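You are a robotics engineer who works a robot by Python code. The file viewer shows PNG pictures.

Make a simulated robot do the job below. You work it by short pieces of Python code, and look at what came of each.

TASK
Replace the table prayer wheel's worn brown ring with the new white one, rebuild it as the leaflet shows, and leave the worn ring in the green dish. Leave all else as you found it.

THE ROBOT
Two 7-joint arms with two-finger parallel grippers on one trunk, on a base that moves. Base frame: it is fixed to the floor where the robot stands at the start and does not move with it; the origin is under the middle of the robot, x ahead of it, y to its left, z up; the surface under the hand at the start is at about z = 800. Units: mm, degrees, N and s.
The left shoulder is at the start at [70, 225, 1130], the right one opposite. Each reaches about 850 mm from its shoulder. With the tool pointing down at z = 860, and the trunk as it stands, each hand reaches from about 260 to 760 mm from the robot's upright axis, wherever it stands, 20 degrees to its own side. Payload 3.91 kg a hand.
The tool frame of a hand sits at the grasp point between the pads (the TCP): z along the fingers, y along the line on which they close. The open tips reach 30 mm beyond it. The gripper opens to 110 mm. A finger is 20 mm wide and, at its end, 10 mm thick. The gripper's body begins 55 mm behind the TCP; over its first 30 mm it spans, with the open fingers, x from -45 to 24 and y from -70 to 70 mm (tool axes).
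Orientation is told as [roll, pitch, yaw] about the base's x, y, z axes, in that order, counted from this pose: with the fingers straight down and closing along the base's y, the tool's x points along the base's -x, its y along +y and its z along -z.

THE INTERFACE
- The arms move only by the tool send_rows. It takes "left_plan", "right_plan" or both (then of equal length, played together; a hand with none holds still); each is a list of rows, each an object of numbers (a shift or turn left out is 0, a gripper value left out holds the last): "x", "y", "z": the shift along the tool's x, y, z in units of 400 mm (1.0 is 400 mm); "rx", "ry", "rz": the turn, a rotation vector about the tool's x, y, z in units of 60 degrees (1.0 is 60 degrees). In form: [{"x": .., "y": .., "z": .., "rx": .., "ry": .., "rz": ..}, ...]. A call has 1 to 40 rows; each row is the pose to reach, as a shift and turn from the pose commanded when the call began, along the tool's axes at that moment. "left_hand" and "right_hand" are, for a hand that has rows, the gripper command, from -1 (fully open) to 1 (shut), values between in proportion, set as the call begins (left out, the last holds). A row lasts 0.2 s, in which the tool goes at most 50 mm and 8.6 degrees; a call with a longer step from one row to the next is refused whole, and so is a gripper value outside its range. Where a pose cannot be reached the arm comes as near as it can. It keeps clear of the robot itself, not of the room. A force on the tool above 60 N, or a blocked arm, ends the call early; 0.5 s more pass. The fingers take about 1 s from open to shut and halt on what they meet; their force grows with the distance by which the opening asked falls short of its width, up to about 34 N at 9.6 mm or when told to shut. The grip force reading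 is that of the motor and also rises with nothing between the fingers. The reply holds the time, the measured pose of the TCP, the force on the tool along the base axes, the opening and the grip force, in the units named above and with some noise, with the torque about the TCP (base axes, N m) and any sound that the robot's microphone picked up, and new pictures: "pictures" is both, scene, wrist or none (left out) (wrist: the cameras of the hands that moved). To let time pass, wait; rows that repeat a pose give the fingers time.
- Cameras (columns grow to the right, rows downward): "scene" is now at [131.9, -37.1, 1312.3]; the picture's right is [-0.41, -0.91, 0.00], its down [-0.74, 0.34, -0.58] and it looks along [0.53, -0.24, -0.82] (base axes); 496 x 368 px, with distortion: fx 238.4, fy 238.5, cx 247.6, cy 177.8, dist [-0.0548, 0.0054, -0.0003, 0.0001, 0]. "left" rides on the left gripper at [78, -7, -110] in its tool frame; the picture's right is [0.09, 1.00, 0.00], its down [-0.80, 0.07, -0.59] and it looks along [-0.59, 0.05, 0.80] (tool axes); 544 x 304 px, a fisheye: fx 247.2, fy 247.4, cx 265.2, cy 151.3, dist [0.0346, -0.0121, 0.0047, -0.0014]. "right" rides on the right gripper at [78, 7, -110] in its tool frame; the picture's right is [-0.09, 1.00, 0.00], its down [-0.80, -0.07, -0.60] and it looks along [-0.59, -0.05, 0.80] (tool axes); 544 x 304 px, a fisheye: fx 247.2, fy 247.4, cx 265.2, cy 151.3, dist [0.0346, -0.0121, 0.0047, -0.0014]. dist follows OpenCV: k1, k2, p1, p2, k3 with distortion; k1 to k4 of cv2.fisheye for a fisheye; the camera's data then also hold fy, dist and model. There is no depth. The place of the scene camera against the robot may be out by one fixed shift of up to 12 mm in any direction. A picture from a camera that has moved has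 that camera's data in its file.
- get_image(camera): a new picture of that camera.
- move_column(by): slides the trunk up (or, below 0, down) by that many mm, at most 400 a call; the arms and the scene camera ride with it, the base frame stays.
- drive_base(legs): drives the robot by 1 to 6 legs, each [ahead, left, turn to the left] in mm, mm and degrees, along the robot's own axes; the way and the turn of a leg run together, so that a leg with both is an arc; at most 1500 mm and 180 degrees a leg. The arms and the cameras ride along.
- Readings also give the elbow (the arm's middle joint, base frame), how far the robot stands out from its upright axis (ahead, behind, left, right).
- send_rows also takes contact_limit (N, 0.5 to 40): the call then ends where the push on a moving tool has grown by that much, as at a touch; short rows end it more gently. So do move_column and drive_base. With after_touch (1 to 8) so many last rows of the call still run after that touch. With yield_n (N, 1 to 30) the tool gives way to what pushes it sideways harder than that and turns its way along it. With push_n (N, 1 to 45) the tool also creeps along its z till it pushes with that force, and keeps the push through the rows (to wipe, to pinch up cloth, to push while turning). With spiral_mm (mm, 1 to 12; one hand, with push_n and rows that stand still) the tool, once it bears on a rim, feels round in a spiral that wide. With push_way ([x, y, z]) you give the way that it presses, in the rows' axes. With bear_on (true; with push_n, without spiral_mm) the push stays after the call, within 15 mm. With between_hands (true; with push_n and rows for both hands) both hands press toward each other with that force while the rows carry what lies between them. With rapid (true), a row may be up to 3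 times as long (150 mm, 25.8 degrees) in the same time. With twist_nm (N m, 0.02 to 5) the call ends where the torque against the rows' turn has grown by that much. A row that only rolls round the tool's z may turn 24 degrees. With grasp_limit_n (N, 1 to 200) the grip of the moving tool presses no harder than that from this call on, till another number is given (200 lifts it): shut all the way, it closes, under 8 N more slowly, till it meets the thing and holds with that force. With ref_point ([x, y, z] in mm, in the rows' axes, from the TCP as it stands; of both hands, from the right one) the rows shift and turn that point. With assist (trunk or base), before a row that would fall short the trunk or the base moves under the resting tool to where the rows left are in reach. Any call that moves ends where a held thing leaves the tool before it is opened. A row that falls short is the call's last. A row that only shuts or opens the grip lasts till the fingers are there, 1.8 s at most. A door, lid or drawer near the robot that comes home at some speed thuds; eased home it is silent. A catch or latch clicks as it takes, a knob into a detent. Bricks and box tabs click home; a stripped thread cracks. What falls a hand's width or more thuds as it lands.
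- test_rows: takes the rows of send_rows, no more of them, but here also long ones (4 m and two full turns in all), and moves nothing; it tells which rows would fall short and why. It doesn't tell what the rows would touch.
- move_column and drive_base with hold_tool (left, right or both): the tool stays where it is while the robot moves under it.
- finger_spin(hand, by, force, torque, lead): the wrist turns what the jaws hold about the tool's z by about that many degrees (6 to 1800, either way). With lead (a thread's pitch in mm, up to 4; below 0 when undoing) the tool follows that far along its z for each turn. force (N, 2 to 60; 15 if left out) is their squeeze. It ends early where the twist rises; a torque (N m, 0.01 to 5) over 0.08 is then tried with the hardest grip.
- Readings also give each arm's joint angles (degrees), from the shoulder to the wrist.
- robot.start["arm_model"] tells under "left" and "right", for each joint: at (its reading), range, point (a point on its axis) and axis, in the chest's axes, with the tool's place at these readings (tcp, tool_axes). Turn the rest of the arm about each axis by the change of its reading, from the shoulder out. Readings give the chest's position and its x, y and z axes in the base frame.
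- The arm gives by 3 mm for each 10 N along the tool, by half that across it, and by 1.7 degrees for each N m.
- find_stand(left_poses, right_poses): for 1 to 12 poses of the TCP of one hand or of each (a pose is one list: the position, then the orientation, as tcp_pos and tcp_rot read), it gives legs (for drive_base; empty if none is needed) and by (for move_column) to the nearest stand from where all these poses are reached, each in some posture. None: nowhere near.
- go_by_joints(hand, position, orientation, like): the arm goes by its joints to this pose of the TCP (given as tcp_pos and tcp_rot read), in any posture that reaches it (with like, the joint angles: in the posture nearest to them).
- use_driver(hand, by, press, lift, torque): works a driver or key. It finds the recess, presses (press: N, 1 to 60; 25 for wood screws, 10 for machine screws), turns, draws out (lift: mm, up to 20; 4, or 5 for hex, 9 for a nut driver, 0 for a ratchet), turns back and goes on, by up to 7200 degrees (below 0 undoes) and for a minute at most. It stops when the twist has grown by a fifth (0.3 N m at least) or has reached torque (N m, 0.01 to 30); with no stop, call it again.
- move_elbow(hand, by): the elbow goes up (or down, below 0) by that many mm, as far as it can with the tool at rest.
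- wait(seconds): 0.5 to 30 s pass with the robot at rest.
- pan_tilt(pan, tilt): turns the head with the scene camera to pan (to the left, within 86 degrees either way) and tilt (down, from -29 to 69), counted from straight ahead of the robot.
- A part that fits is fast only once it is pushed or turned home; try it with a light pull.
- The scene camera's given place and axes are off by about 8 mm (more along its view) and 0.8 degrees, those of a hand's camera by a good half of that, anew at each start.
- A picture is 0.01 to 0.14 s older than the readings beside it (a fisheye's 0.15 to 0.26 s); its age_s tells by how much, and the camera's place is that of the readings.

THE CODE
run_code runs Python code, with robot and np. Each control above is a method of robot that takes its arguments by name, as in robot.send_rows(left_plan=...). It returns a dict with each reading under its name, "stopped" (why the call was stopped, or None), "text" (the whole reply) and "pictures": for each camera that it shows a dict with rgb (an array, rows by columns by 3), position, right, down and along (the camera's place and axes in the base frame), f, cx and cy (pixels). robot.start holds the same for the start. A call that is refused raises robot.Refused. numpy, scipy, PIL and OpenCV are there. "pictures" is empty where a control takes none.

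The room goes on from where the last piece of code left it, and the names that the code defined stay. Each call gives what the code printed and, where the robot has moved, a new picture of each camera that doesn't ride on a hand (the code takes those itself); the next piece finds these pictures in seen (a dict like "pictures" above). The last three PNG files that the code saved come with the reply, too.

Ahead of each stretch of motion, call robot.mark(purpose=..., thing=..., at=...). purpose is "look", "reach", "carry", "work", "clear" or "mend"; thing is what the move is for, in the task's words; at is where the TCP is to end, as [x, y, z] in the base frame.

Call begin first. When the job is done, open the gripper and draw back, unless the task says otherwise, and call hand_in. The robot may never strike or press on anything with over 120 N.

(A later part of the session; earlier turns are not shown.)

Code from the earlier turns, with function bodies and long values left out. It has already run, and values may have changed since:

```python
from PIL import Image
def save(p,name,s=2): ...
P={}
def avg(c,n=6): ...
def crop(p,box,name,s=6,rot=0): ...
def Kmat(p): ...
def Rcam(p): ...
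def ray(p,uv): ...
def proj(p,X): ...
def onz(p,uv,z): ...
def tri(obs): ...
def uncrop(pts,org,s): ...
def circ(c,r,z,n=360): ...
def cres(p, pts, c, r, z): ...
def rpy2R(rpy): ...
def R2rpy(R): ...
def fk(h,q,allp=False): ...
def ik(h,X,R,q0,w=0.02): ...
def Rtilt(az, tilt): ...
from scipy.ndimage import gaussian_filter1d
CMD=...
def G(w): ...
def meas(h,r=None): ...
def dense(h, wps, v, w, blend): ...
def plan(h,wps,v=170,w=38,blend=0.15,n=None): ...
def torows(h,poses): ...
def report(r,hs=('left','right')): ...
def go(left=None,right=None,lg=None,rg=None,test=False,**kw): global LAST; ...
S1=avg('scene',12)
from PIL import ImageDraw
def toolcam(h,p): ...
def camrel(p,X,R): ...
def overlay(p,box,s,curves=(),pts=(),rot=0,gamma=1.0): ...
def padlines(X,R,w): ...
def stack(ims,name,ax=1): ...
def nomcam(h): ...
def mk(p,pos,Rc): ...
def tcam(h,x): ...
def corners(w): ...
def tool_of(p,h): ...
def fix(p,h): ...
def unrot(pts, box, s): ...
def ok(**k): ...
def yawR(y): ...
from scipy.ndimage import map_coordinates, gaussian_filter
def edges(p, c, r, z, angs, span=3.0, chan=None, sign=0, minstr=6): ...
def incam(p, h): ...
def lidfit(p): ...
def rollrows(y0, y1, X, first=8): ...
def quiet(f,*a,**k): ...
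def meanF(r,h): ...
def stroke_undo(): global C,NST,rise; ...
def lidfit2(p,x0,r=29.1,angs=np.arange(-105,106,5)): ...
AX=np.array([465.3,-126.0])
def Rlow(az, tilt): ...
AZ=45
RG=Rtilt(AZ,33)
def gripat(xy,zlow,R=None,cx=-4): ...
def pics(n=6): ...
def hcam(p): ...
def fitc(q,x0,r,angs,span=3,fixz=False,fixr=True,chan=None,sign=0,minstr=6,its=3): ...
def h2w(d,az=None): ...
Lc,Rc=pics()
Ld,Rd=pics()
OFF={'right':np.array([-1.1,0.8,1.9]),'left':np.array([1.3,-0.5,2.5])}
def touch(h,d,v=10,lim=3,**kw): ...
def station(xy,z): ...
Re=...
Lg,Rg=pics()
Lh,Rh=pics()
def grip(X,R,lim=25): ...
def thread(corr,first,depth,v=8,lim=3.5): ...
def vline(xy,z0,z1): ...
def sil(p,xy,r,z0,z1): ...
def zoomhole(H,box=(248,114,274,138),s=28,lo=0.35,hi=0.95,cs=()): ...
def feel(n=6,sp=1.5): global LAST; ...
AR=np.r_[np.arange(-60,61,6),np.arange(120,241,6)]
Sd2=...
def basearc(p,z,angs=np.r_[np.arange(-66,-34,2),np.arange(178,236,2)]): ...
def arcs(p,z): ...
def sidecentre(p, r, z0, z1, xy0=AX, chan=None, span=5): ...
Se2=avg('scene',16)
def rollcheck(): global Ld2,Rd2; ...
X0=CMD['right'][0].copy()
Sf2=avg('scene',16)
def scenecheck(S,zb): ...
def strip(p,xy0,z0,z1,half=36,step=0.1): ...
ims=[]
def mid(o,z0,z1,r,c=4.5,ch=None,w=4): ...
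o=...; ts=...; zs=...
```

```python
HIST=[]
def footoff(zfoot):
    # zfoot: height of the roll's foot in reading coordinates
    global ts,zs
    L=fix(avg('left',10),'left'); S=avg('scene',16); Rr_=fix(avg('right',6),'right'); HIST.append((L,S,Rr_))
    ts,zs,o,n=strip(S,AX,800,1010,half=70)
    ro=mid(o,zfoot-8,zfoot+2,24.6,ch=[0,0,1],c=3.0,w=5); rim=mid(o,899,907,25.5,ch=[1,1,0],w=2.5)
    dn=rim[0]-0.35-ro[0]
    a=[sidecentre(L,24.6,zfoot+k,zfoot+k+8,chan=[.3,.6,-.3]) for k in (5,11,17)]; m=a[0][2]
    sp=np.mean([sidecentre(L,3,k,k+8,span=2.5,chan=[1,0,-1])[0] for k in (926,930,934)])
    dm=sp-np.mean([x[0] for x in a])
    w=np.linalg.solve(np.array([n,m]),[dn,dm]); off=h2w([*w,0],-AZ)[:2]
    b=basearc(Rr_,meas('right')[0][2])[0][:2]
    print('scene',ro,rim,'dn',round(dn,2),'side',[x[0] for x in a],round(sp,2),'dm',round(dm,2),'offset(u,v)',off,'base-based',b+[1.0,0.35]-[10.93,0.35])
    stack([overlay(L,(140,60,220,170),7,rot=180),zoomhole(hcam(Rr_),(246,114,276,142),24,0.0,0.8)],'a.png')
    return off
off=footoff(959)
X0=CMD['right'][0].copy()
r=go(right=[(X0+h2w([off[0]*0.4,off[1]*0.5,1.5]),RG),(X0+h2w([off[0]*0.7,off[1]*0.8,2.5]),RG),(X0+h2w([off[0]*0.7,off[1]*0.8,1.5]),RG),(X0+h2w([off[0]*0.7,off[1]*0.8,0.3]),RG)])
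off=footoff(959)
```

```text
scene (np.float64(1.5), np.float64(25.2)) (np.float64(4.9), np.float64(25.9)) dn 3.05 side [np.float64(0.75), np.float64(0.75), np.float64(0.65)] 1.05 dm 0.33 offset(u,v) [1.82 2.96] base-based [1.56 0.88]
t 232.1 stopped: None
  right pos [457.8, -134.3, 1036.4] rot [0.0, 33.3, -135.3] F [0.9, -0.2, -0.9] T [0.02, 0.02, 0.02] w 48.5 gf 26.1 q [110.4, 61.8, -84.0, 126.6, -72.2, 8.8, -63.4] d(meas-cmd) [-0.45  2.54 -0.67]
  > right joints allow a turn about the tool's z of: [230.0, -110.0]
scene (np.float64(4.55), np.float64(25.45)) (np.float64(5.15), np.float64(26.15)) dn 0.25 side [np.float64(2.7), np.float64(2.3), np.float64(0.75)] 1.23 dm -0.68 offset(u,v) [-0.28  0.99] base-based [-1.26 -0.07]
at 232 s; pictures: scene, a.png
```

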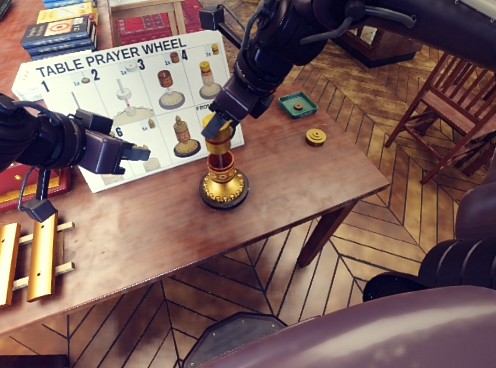

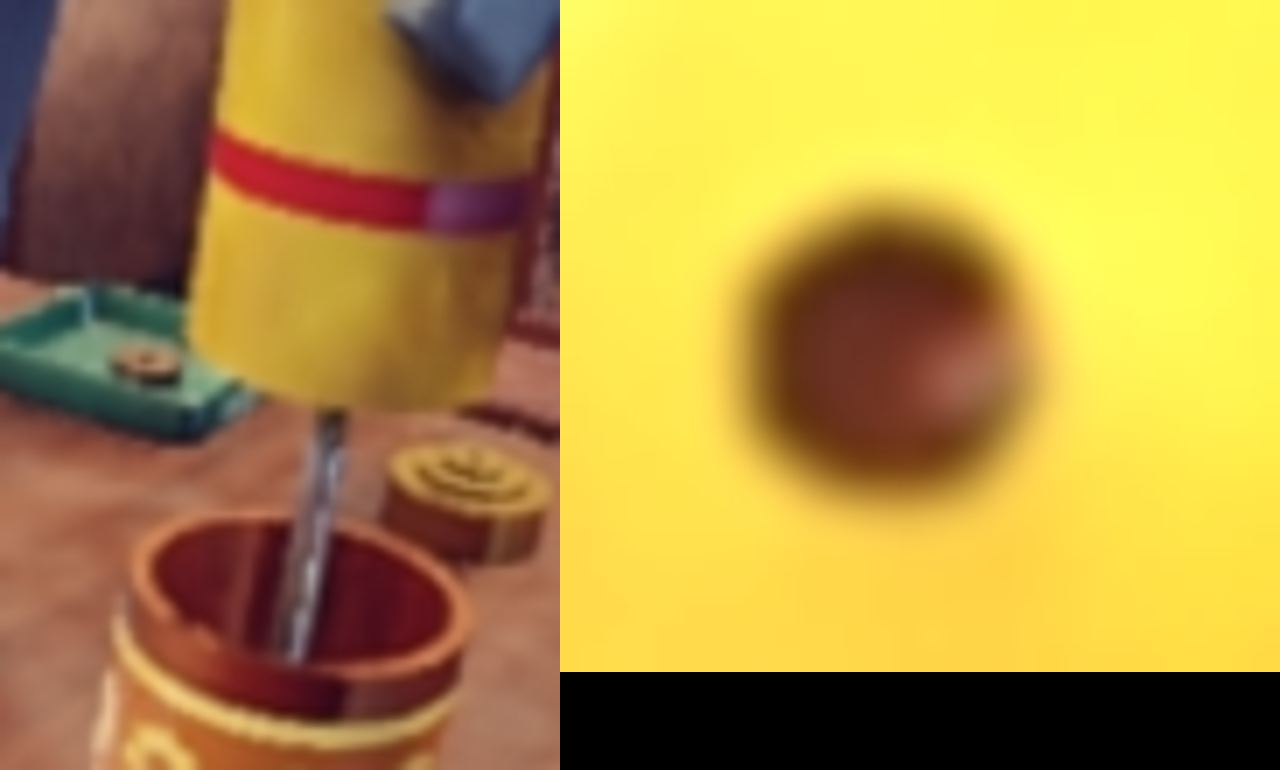

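```python
Rn2=fix(avg('right',30),'right')
def boreview(p,c,zt,tip,ztip):
    H=hcam(p); return zoomhole(H,(252,120,272,140),30,0.05,0.75,[circ(c,3.6,zt),circ(c,3.6,zt-62),circ(tip,2.5,ztip)])
stack([boreview(Rh,(11.47,0.37),-19.7,(11.35,1.1),-86),boreview(HIST[0][2],(10.93,0.35),-17.3,(12.5,1.2),-80.5),boreview(Rn2,(10.93,0.35),-17.3,(9.67,0.28),-80)],'a.png')
L=HIST[1][0]
ts,zs,o,n=strip(L,AX,920,1000,half=35)
im=Image.fromarray((o*255).astype(np.uint8)).resize((1050,1200)); d=ImageDraw.Draw(im)
for t in (1.2,1.2-24.6,1.2+24.6): d.line([(525+t*15,0),(525+t*15,1200)],fill=(0,255,255))
im.save('b.png')
```

```text
at 232 s; pictures: a.png, b.png
```

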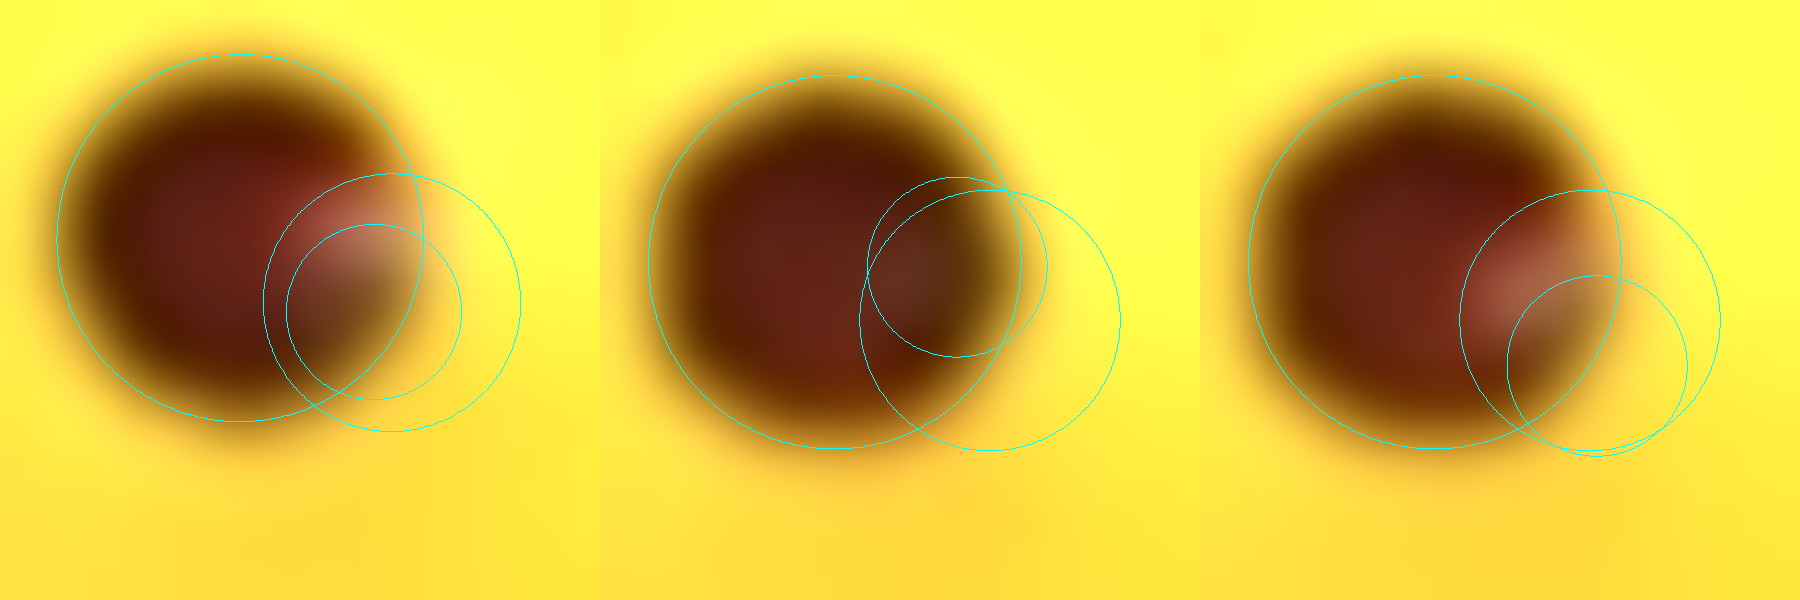

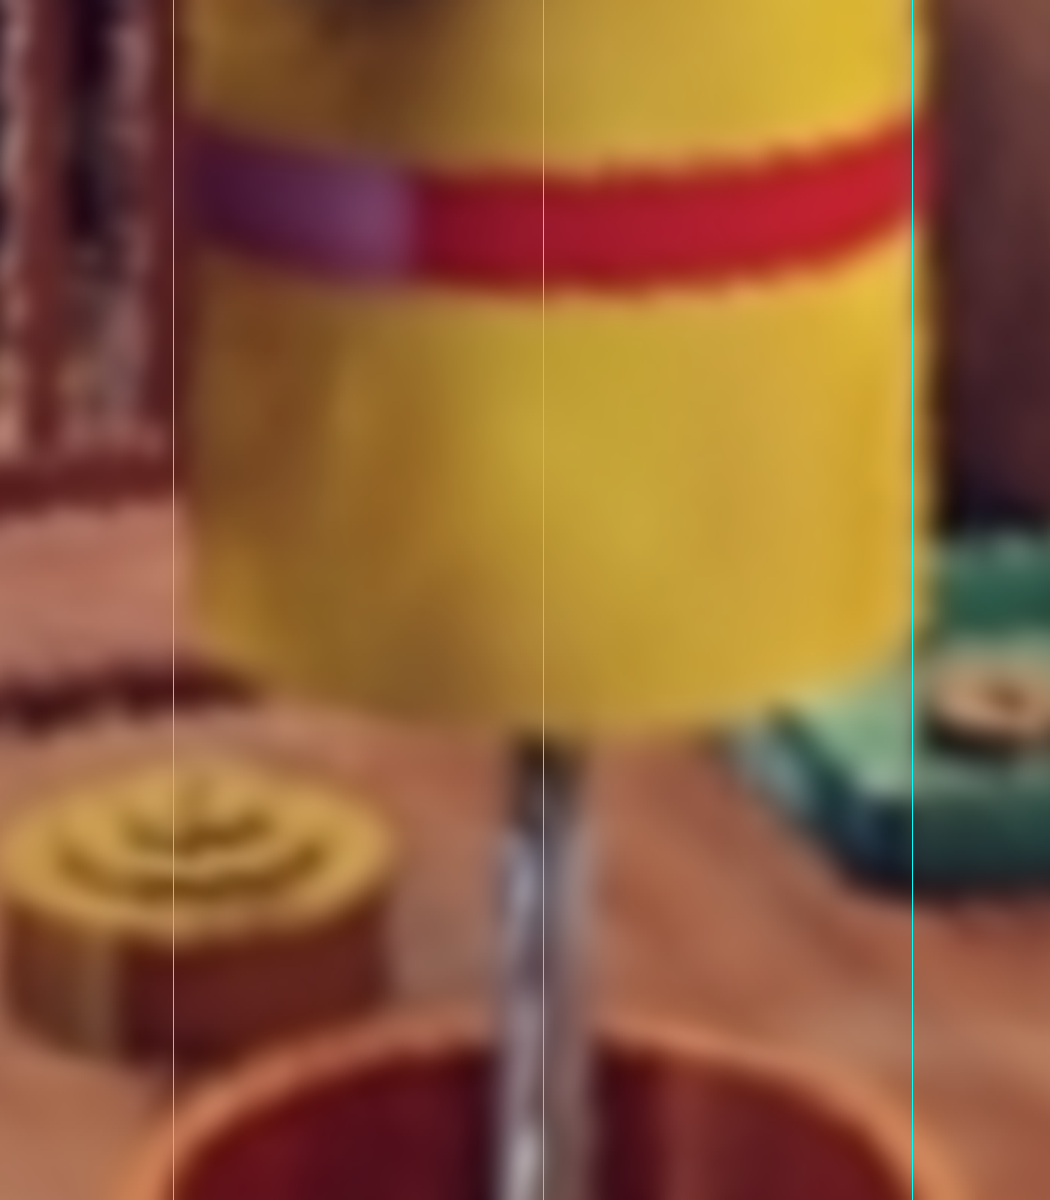

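```python
def rollcheck2():
    Rr_=fix(avg('right',20),'right'); L=fix(avg('left',8),'left'); HIST.append((L,None,Rr_)); X=meas('right')[0]
    tip=basearc(Rr_,X[2])[0][:2]+[1.0,0.35]; off=tip-[10.93,0.35]; print('base-based offset',off)
    zf=X[2]-77.5
    ts,zs,o,n=strip(L,AX,zf-35,zf+25,half=35)
    im=Image.fromarray((o*255).astype(np.uint8)).resize((700,600)); d=ImageDraw.Draw(im)
    for t in (1.3,1.3-24.6,1.3+24.6): d.line([(350+t*10,0),(350+t*10,600)],fill=(0,255,255))
    stack([boreview(Rr_,(10.93,0.35),-17.3,tip,957-X[2]),im],'a.png'); return off
X0=CMD['right'][0].copy()
r=go(right=[(X0+h2w([-0.85,0.1,-0.3]),RG)])
off=rollcheck2()
```

```text
t 232.5 stopped: None
  right pos [455.9, -135.2, 1037.4] rot [0.0, 33.3, -135.3] F [-0.8, -0.3, -1.1] T [-0.02, 0.01, 0.0] w 48.5 gf 24.9 q [110.4, 62.0, -83.9, 126.9, -72.2, 8.9, -63.2] d(meas-cmd) [-1.68  2.17  0.63]
  > right joints allow a turn about the tool's z of: [230.0, -110.0]
base-based offset [-1.05 -1.07]
at 233 s; pictures: scene, a.png
```

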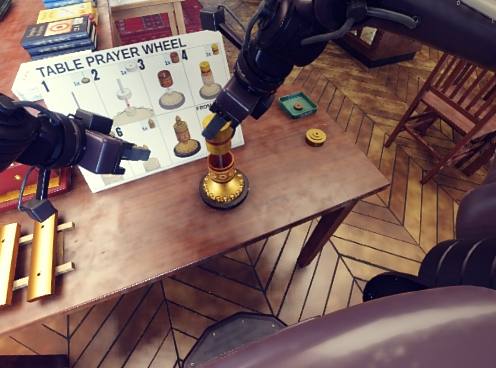

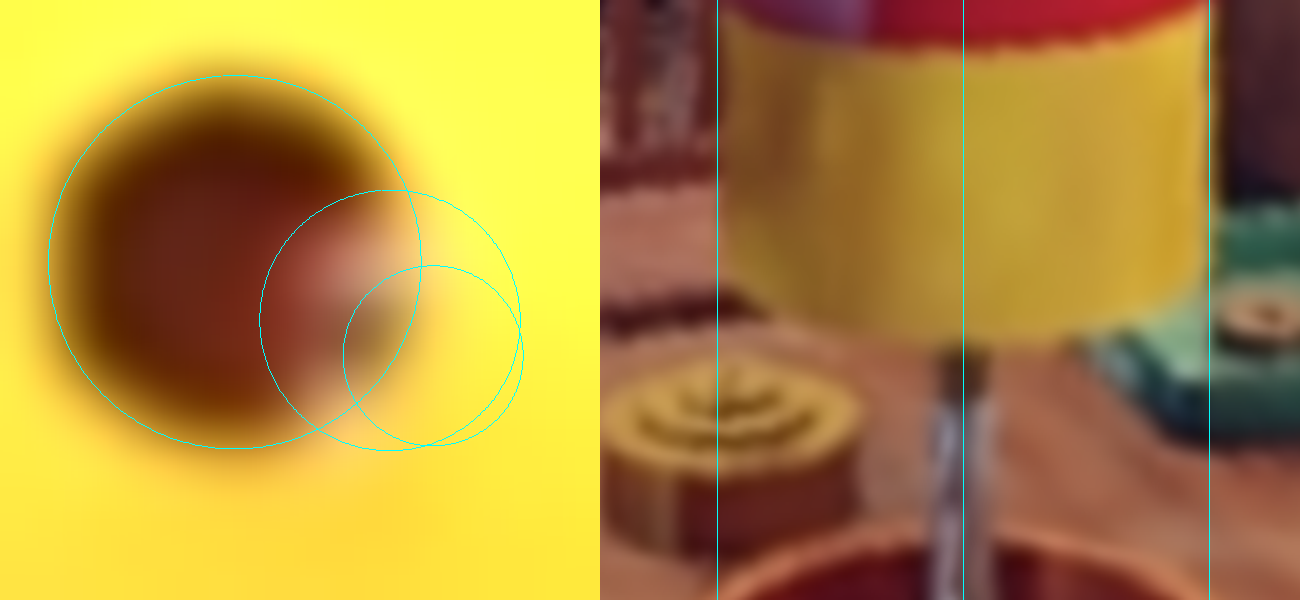

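```python
OFFZ=0.3
r=thread((-0.15,-0.2),1.5,11,v=5,lim=3.5)
off=rollcheck2()
```

```text
t 235.0 stopped: None
  right pos [455.2, -135.8, 1027.3] rot [0.0, 33.4, -135.3] F [0.6, 0.7, -1.0] T [0.05, -0.04, -0.01] w 48.5 gf 26.3 q [109.1, 62.7, -84.5, 127.5, -71.1, 7.4, -63.8] d(meas-cmd) [-2.42  1.82  1.53]
  > right joints allow a turn about the tool's z of: [230.0, -110.0]
base-based offset [ 0.01 -1.03]
at 235 s; pictures: scene, a.png
```

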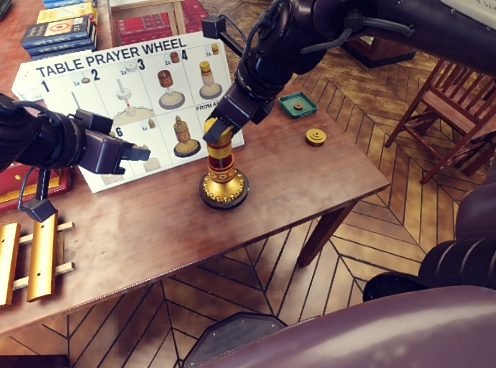

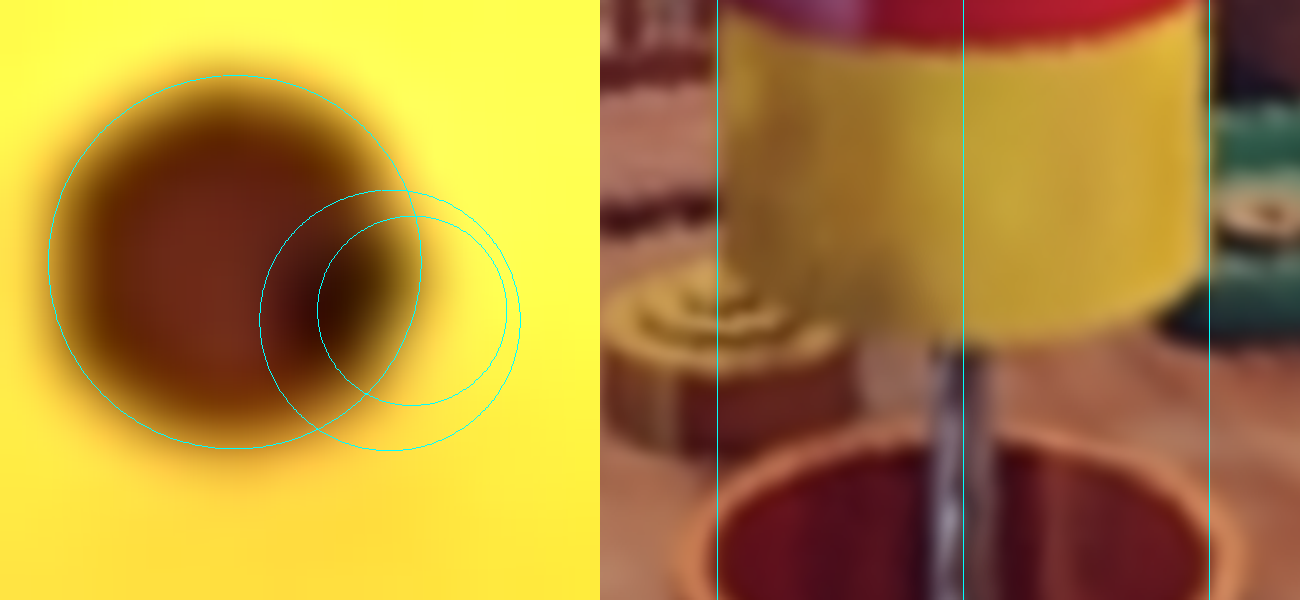

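```python
OFFZ=1.0
r=thread((0.7,0.0),2.5,20,v=6,lim=4)
off=rollcheck2()
```

```text
t 238.7 stopped: None
  right pos [456.5, -135.2, 1006.2] rot [0.0, 33.3, -135.3] F [-0.2, 0.0, -0.6] T [0.0, 0.01, -0.01] w 48.5 gf 25.8 q [106.4, 63.2, -85.8, 128.3, -69.1, 4.5, -64.8] d(meas-cmd) [-1.61  1.93  0.43]
  > right joints allow a turn about the tool's z of: [240.0, -110.0]
base-based offset [ 0.33 -1.33]
at 239 s; pictures: scene, a.png
```

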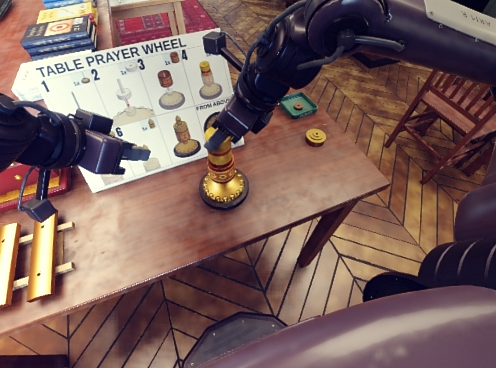

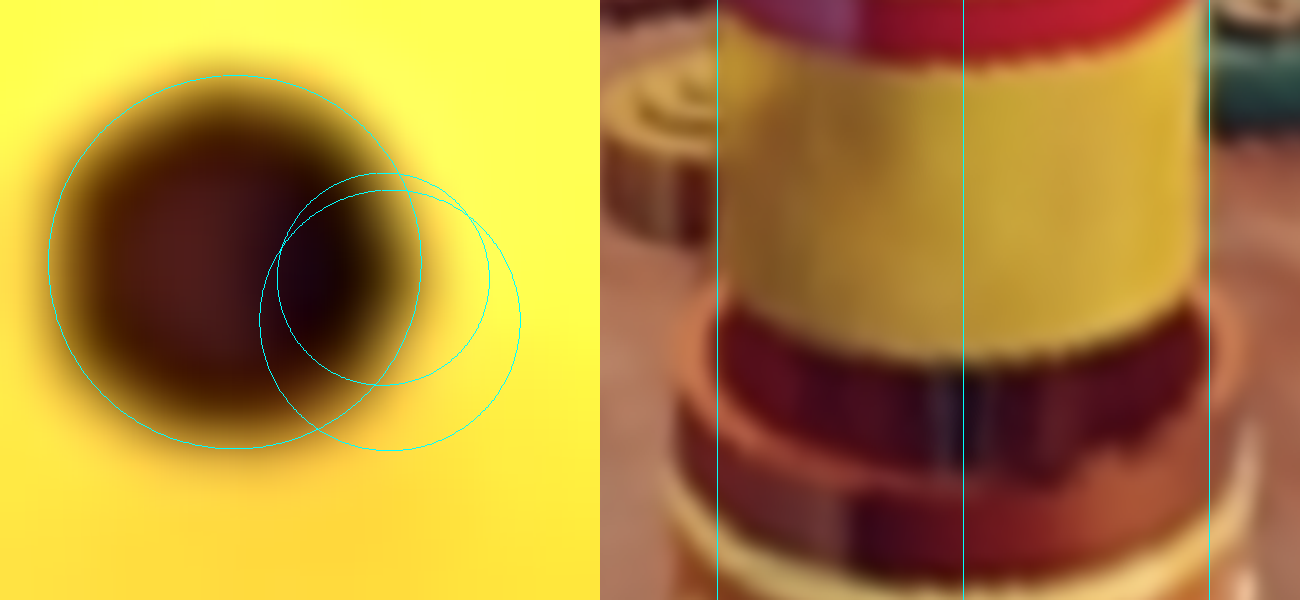

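```python
r=thread((0.2,-0.1),20,61,v=10,lim=5)
Le2,Re2=pics(6)
stack([overlay(Lg,(130,20,260,170),5,rot=180),overlay(Le2,(130,20,260,170),5,rot=180),overlay(Re2,(200,60,330,200),5)],'a.png')
```

```text
t 245.4 stopped: stopped in row 31 (right hand): the force on the tool changed by as much as was asked; the commanded pose now lies on the row's line, as far along as the tool got
  right pos [457.9, -134.9, 951.2] rot [0.0, 33.3, -135.3] F [0.1, 0.0, -0.9] T [0.03, 0.02, -0.01] w 48.5 gf 26.1 q [98.9, 64.4, -89.4, 129.1, -63.1, -3.6, -69.0] d(meas-cmd) [0. 0. 0.]
  > right joints allow a turn about the tool's z of: [240.0, -100.0]
  > stopped in row 31 (right hand): the force on the tool changed by as much as was asked; the commanded pose now lies on the row's line, as far along as the tool got
at 245 s; pictures: scene, a.png
```

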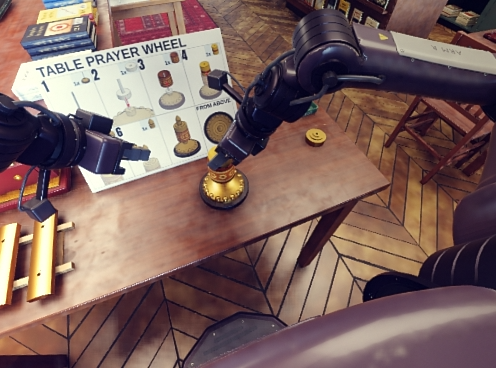

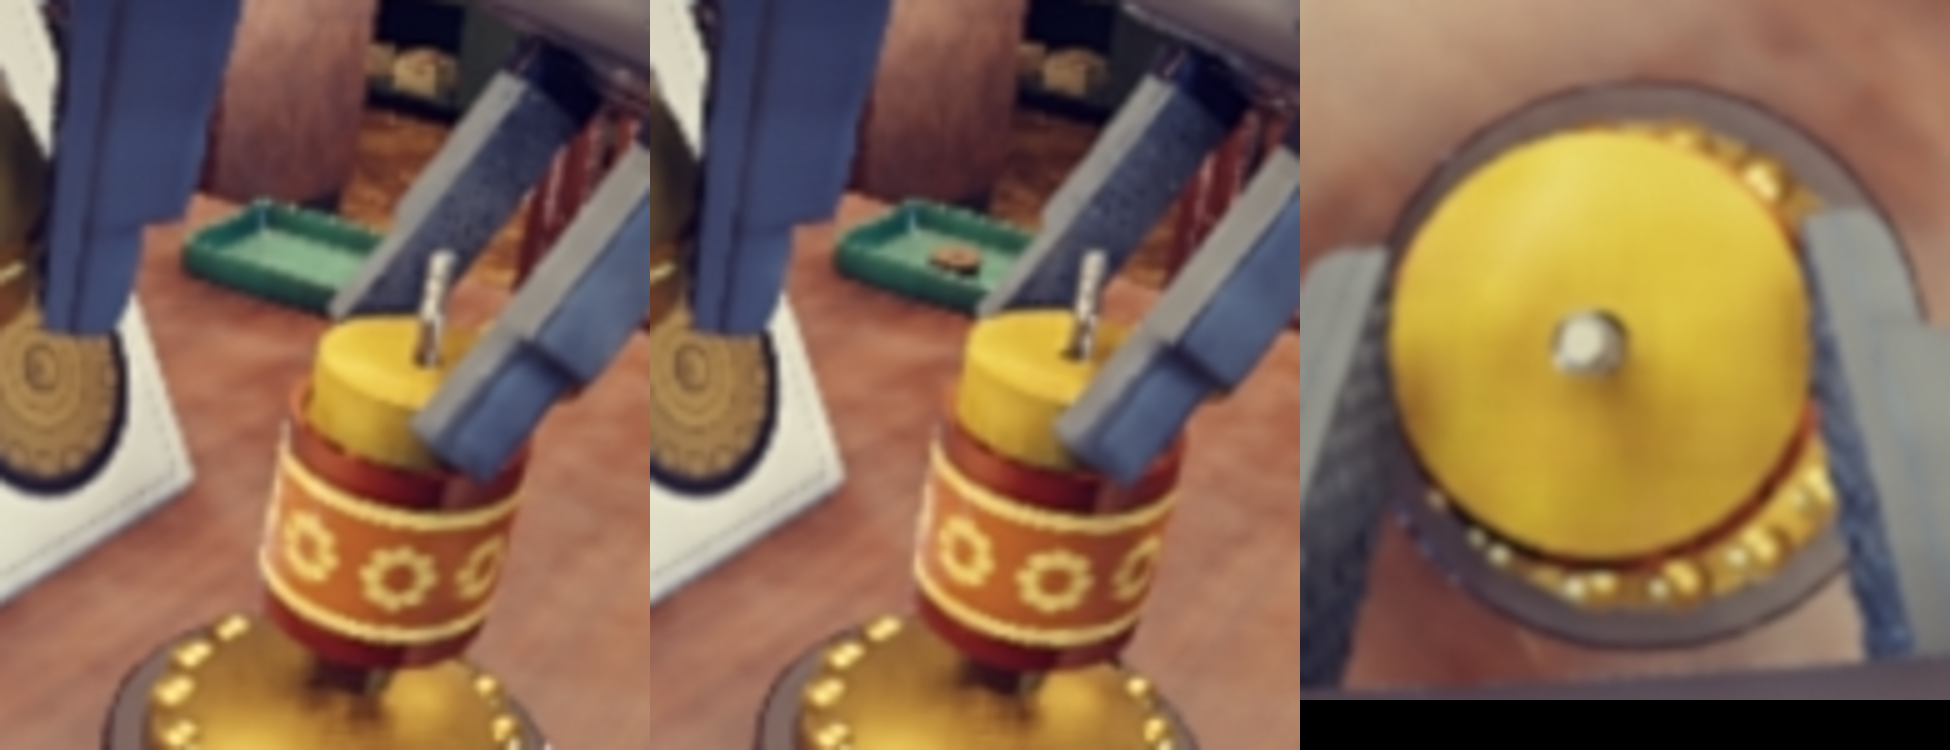

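```python
X0=CMD['right'][0].copy(); Rc0=rpy2R([0.0,33.2,-135.3]); CMD['right']=(X0,Rc0)
robot.mark(purpose='clear',thing="prayer wheel's yellow roll",at=list(X0+h2w([-38,-4,35])))
r=go(right=[CMD['right']],rg=78)
OFF['right']=np.array([-1.5,1.6,0.7])
SL2=np.array([509.0,-448.7,832.3])-OFF['right']
robot.mark(purpose='reach',thing="prayer wheel's lid",at=list(SL2))
pl=plan('right',[(X0+h2w([-6,0,18]),Rc0,80),(X0+h2w([-40,-4,32]),RG,140),(np.array([465,-280,965.]),RG),(SL2+[-2,8,55],RG),(SL2+[0,0,25],RG,100),(SL2+[0,0,6],RG,50)],v=200)
if ok(right=pl):
    r=go(right=pl)
    Lf2,Rf2=pics()
    X,R=meas('right'); H=hcam(Rf2)
    xd=fitc(H,[13,0,-20],29.3,np.arange(0,360,6),span=6,chan=[.5,.5,-.3],sign=-1); print('lid',xd)
    print('ref',fitc(hcam(Re),[13,0,-14],29.3,AR,span=4,chan=[.5,.5,-.3],sign=-1))
    stack([overlay(Ld,(130,20,260,150),6,rot=180),overlay(Lf2,(130,20,260,150),6,rot=180)],'b.png')
    overlay(H,(170,50,370,200),5,[circ(xd[0][:2],xd[0][3],xd[0][2])]).save('a.png')
```

```text
t 246.1 stopped: None
  right pos [458.1, -134.9, 951.5] rot [-0.1, 33.3, -135.3] F [0.1, 0.4, -0.5] T [0.01, -0.01, -0.02] w 78.5 gf 0.0 q [98.9, 64.4, -89.4, 129.0, -63.1, -3.5, -69.0] d(meas-cmd) [-0.23  2.16  1.07]
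  > left_mean force: [0.0, 0.04, -0.81]
  > right_mean force: [-0.18, -0.11, -0.27]
  > right joints allow a turn about the tool's z of: [240.0, -100.0]
17 rows: every row is in reach
t 249.8 stopped: None
  right pos [507.2, -448.1, 835.9] rot [-0.2, 33.0, -135.1] F [-0.2, -0.4, -0.3] T [0.01, -0.02, -0.02] w 78.5 gf 0.0 q [82.0, 84.5, -92.9, 88.3, -53.1, 20.7, -126.6] d(meas-cmd) [-3.3  2.2 -1.7]
  > right joints allow a turn about the tool's z of: [300.0, -40.0]
lid (array([ 14.72,   0.08, -21.91,  29.3 ]), 60, 0.09394726010099563)
ref (array([ 13.11,   0.43, -16.85,  29.3 ]), 42, 0.10179566940722395)
at 250 s; pictures: scene, b.png, a.png
```

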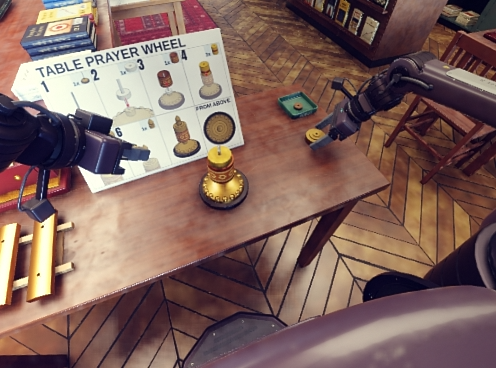

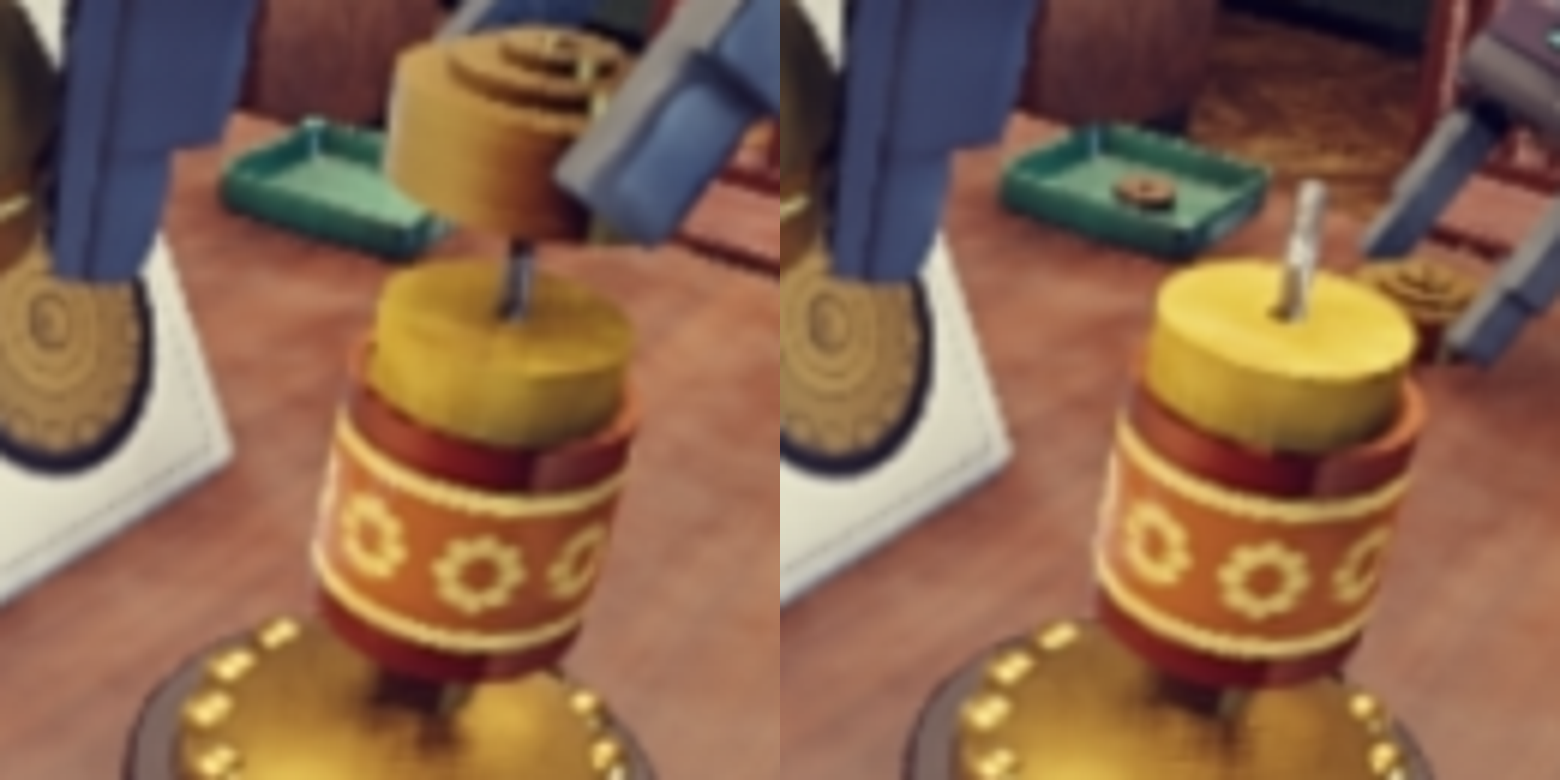

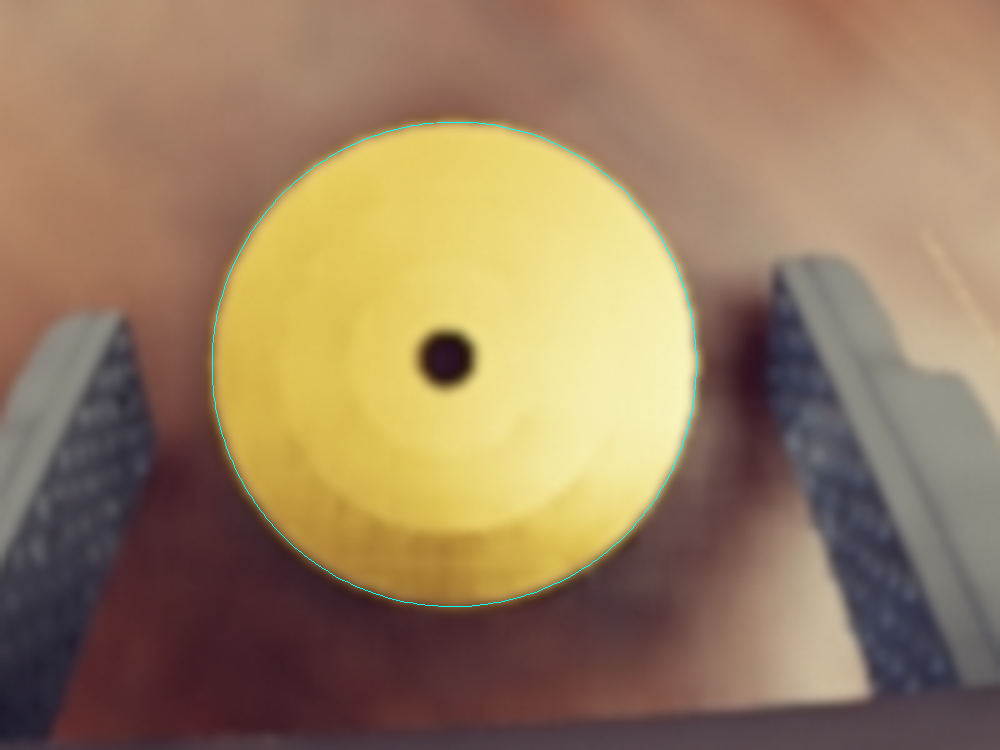

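```python
SL2=CMD['right'][0]+h2w([1.4,-0.3,-4.0])
r=go(right=plan('right',[(SL2,RG)],v=15),contact_limit=4)
r=grip(CMD['right'][0],RG,30)
H=hcam(pics(6)[1])
LIDH=fitc(H,[13,0.3,-17.5],29.3,AR,span=4,chan=[.5,.5,-.3],sign=-1); print('lid',LIDH)
LH=fitc(H,[LIDH[0][0],LIDH[0][1],LIDH[0][2]+6],3.4,np.arange(0,360,10),span=3,fixz=True,fixr=False,chan=[.5,.5,0],sign=1); print('hole',LH)
XH=np.array([458.0,-137.6,997.0])+h2w([-(LIDH[0][0]-12),0,0])
robot.mark(purpose='carry',thing="prayer wheel's lid",at=[float(XH[0]),float(XH[1]),952])
pl=plan('right',[(SL2+[0,0,40],RG,120),(np.array([480,-290,985.]),RG),(XH+[2,-40,24],RG),(XH+[0,0,15],RG,90),(XH,RG,35)],v=200)
if 55<r['right_gripper_width']<59 and ok(right=pl):
    r=go(right=pl)
    def lidcheck():
        L,Rr_=pics(12); HIST.append((L,None,Rr_)); X=meas('right')[0]; H=hcam(Rr_)
        tip=basearc(Rr_,X[2])[0][:2]+[1.0,0.35]; c=LH[0][:2]; zt=LH[0][2]; print('base-based offset',tip-c)
        q=proj(H,[np.r_[c,zt]])[0].round().astype(int); box=(q[0]-10,q[1]-10,q[0]+11,q[1]+11)
        ts,zs,o,n=strip(L,AX,X[2]-75,X[2]-15,half=35)
        im=Image.fromarray((o*255).astype(np.uint8)).resize((700,600)); d=ImageDraw.Draw(im)
        for t in (1.3,1.3-28.8,1.3+28.8): d.line([(350+t*10,0),(350+t*10,600)],fill=(0,255,255))
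        stack([zoomhole(H,box,30,0.0,0.9,[circ(c,3.5,zt),circ(c,2.5,957-X[2])]),im],'a.png'); return tip-c
    off=lidcheck()
```

```text
t 250.8 stopped: None
  right pos [509.4, -447.5, 833.9] rot [-0.2, 33.0, -135.0] F [0.4, -0.3, -0.5] T [0.0, 0.02, -0.01] w 78.5 gf 0.0 q [81.5, 83.9, -93.1, 87.8, -52.4, 20.7, -126.5] d(meas-cmd) [-2.3   2.02  0.3 ]
  > right joints allow a turn about the tool's z of: [300.0, -40.0]
t 252.8 stopped: None
  right pos [509.0, -447.9, 833.6] rot [0.1, 33.1, -135.0] F [-0.1, -0.4, -0.3] T [0.0, 0.02, 0.02] w 57.3 gf 30.5 q [81.4, 84.1, -93.1, 88.0, -52.2, 20.7, -126.6] d(meas-cmd) [-2.7   1.62  0.  ]
  > left_mean force: [-0.07, 0.04, -0.56]
  > right_mean force: [0.14, 0.24, 0.17]
  > right joints allow a turn about the tool's z of: [300.0, -40.0]
lid (array([ 11.88,   0.46, -16.58,  29.3 ]), 42, 0.09593818493125575)
hole (array([ 12.07,   0.71, -10.58,   3.18]), 36, 0.05039307082137317)
17 rows: every row is in reach
t 256.3 stopped: None
  right pos [455.7, -136.3, 996.9] rot [-0.5, 32.9, -135.2] F [-0.6, 1.3, -2.0] T [-0.02, 0.01, 0.03] w 57.3 gf 30.1 q [97.6, 63.0, -77.4, 128.0, -72.3, 2.6, -66.5] d(meas-cmd) [-2.38  1.22 -0.1 ]
  > right joints allow a turn about the tool's z of: [240.0, -100.0]
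base-based offset [ 1.17 -1.93]
at 256 s; pictures: scene, a.png
```

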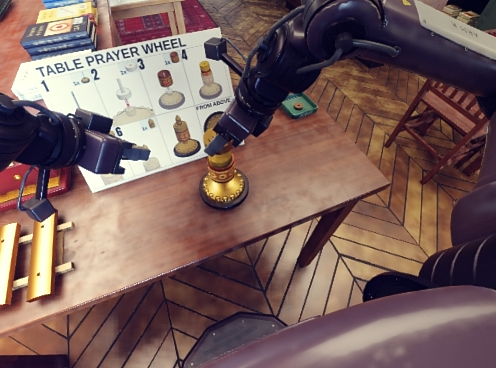

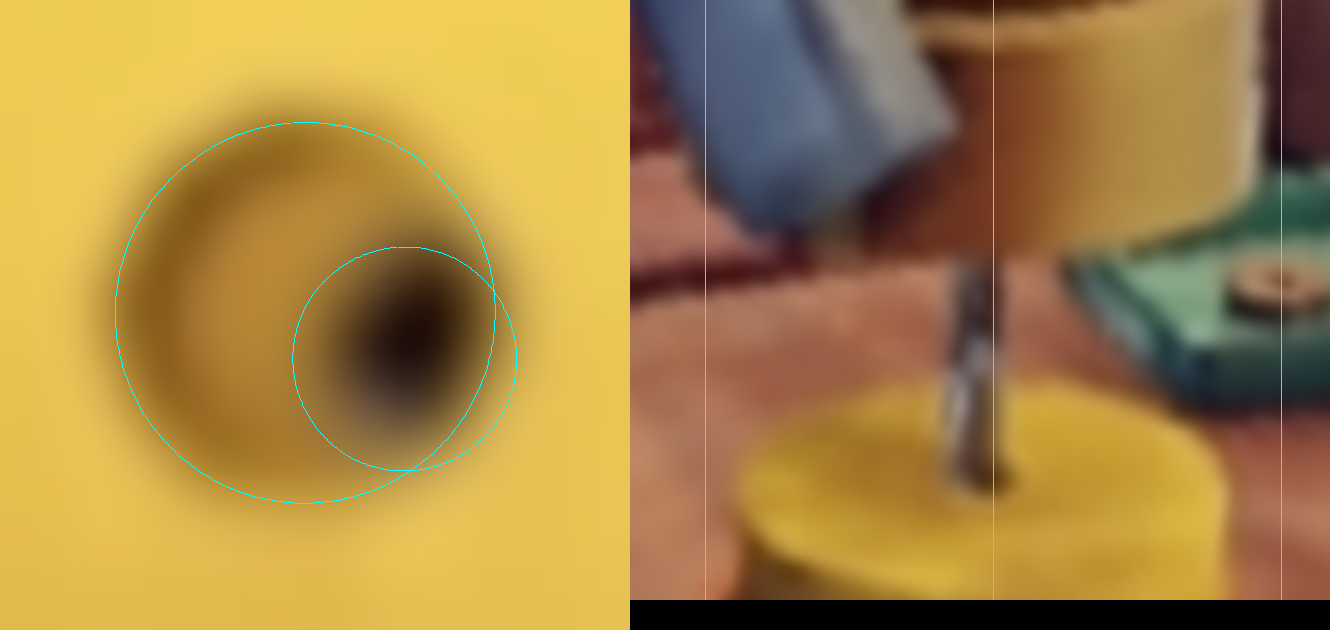

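```python
X=CMD['right'][0]
r=go(right=plan('right',[(X+h2w([0.7,-0.5,-5]),RG),(X+h2w([0.7,-0.5,-16]),RG)],v=20),contact_limit=4)
off=lidcheck()
```

```text
t 257.9 stopped: None
  right pos [457.7, -133.7, 981.6] rot [-0.5, 32.9, -135.2] F [-0.3, 0.6, -1.4] T [-0.01, 0.0, -0.02] w 57.3 gf 30.2 q [95.4, 63.1, -78.5, 128.0, -70.4, 0.1, -67.7] d(meas-cmd) [-1.23  3.68  0.6 ]
  > right joints allow a turn about the tool's z of: [240.0, -100.0]
base-based offset [-0.98 -0.38]
at 258 s; pictures: scene, a.png
```

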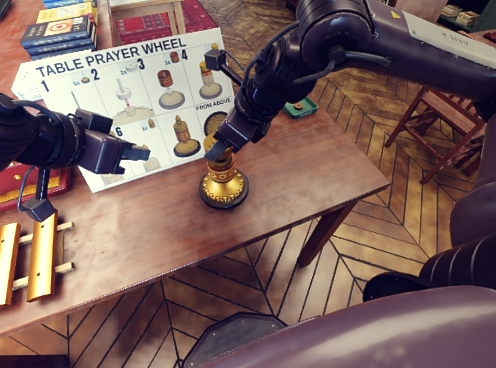

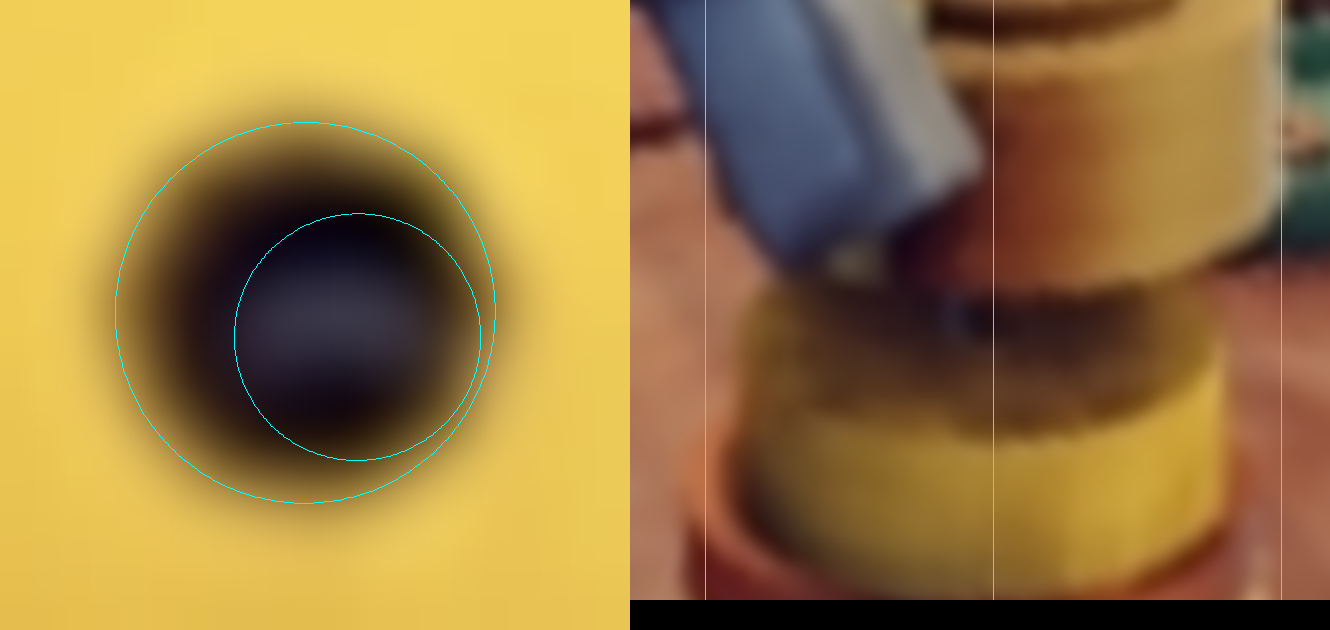

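```python
X=CMD['right'][0]
r=go(right=plan('right',[(X+h2w([-0.85,0.35,-3]),RG)],v=10),contact_limit=3.5)
off=lidcheck()
L,_,Rr_=HIST[-1]; H=hcam(Rr_); c=LH[0][:2]; zt=LH[0][2]; q=proj(H,[np.r_[c,zt]])[0].round().astype(int); box=(q[0]-10,q[1]-10,q[0]+11,q[1]+11)
stack([zoomhole(hcam(HIST[-2][2]),box,30,0.0,0.35,[circ(c,3.5,zt),circ(c,2.5,957-981.6)]),zoomhole(H,box,30,0.0,0.35,[circ(c,3.5,zt),circ(c,2.5,957-978.5)])],'b.png')
```

```text
t 259.1 stopped: None
  right pos [455.9, -133.9, 978.2] rot [-0.4, 32.9, -135.2] F [-0.4, -0.8, -0.7] T [0.01, 0.0, 0.0] w 57.3 gf 30.6 q [95.1, 63.4, -78.6, 128.4, -70.2, -0.2, -67.7] d(meas-cmd) [-2.18  3.83  0.2 ]
  > right joints allow a turn about the tool's z of: [240.0, -100.0]
base-based offset [ 0.3  -1.45]
at 259 s; pictures: scene, a.png, b.png
```

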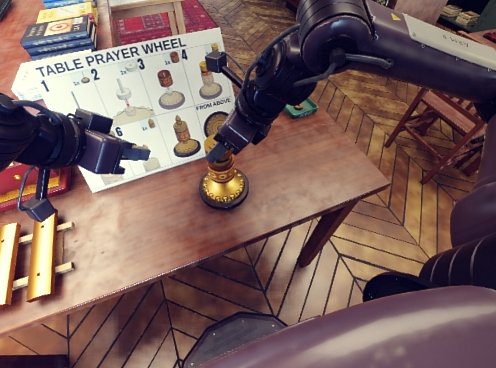

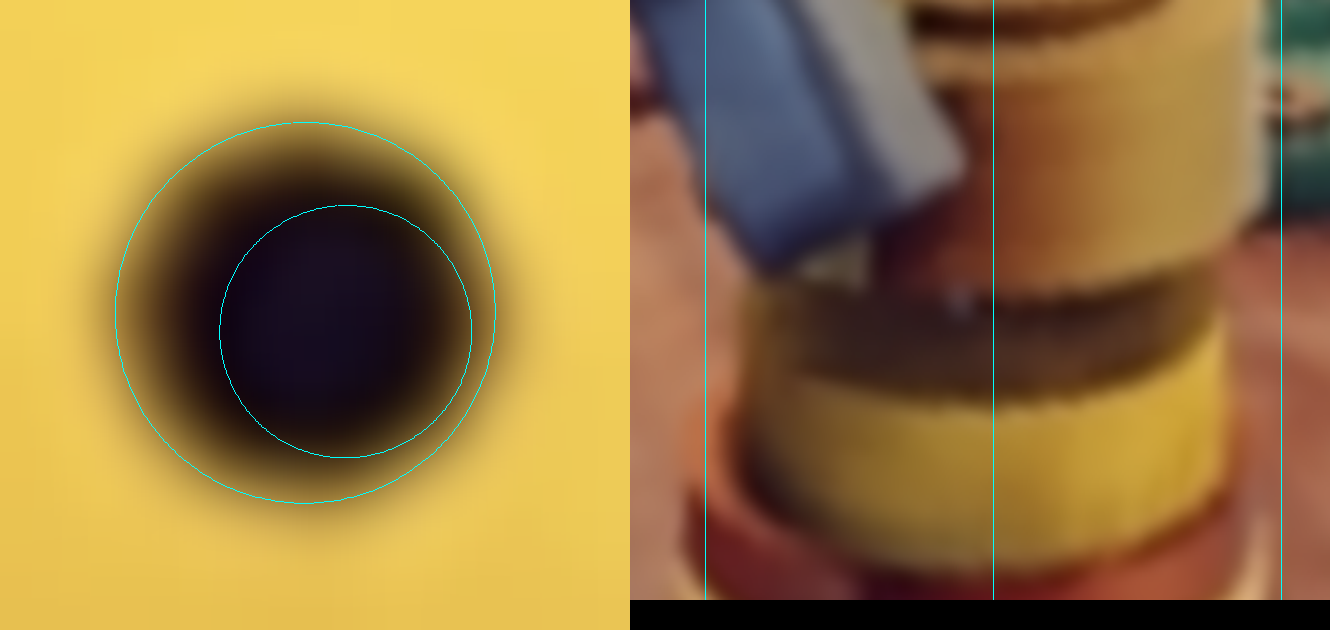

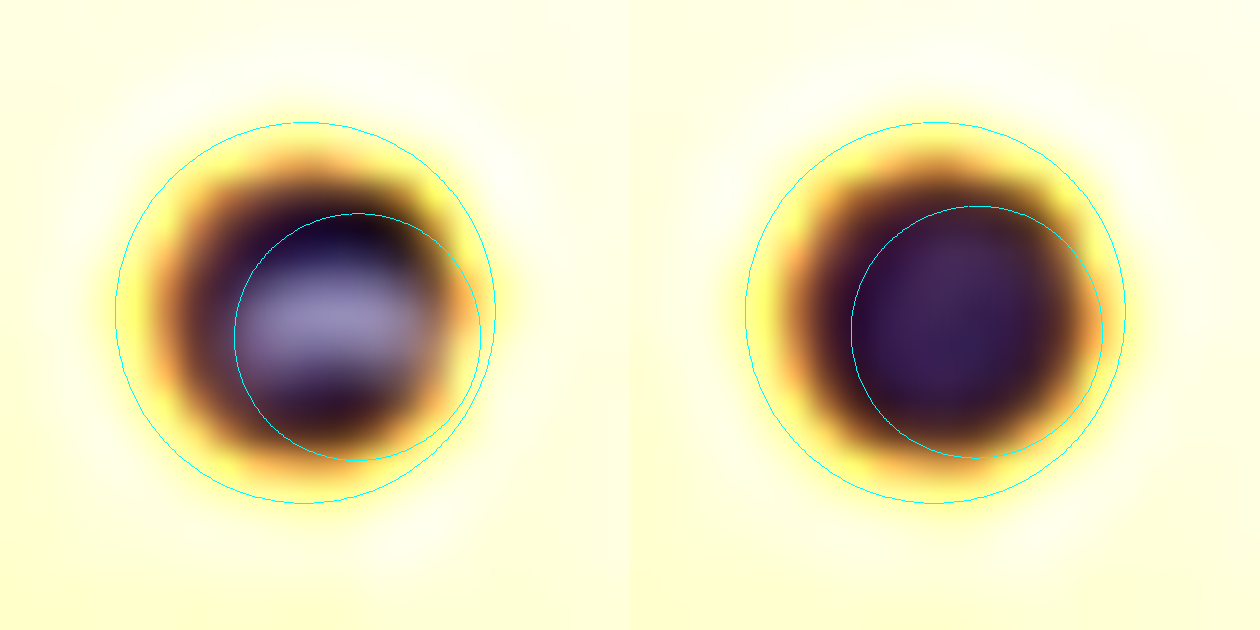

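```python
OFFZ=0.3
r=thread((0.15,0.0),6,30,v=6,lim=4)
Lg2,Rg2=pics(8)
stack([overlay(Lc,(130,20,260,170),5,rot=180),overlay(Lg2,(130,20,260,170),5,rot=180)],'a.png')
zoomhole(hcam(Rg2),(box[0]-8,box[1]-8,box[2]+8,box[3]+8),20,0.0,0.95,[circ(c,3.5,zt),circ(c,2.5,957-meas('right')[0][2])]).save('b.png')
```

```text
t 261.6 stopped: stopped in row 10 (right hand): the force on the tool changed by as much as was asked; the commanded pose now lies on the row's line, as far along as the tool got
  right pos [456.2, -135.1, 968.7] rot [-0.4, 32.9, -135.2] F [-1.2, -0.8, -1.1] T [-0.04, 0.01, 0.01] w 57.3 gf 30.3 q [93.8, 63.6, -79.2, 128.3, -69.1, -1.5, -68.5] d(meas-cmd) [0. 0. 0.]
  > right joints allow a turn about the tool's z of: [240.0, -100.0]
  > stopped in row 10 (right hand): the force on the tool changed by as much as was asked; the commanded pose now lies on the row's line, as far along as the tool got
at 262 s; pictures: scene, a.png, b.png
```

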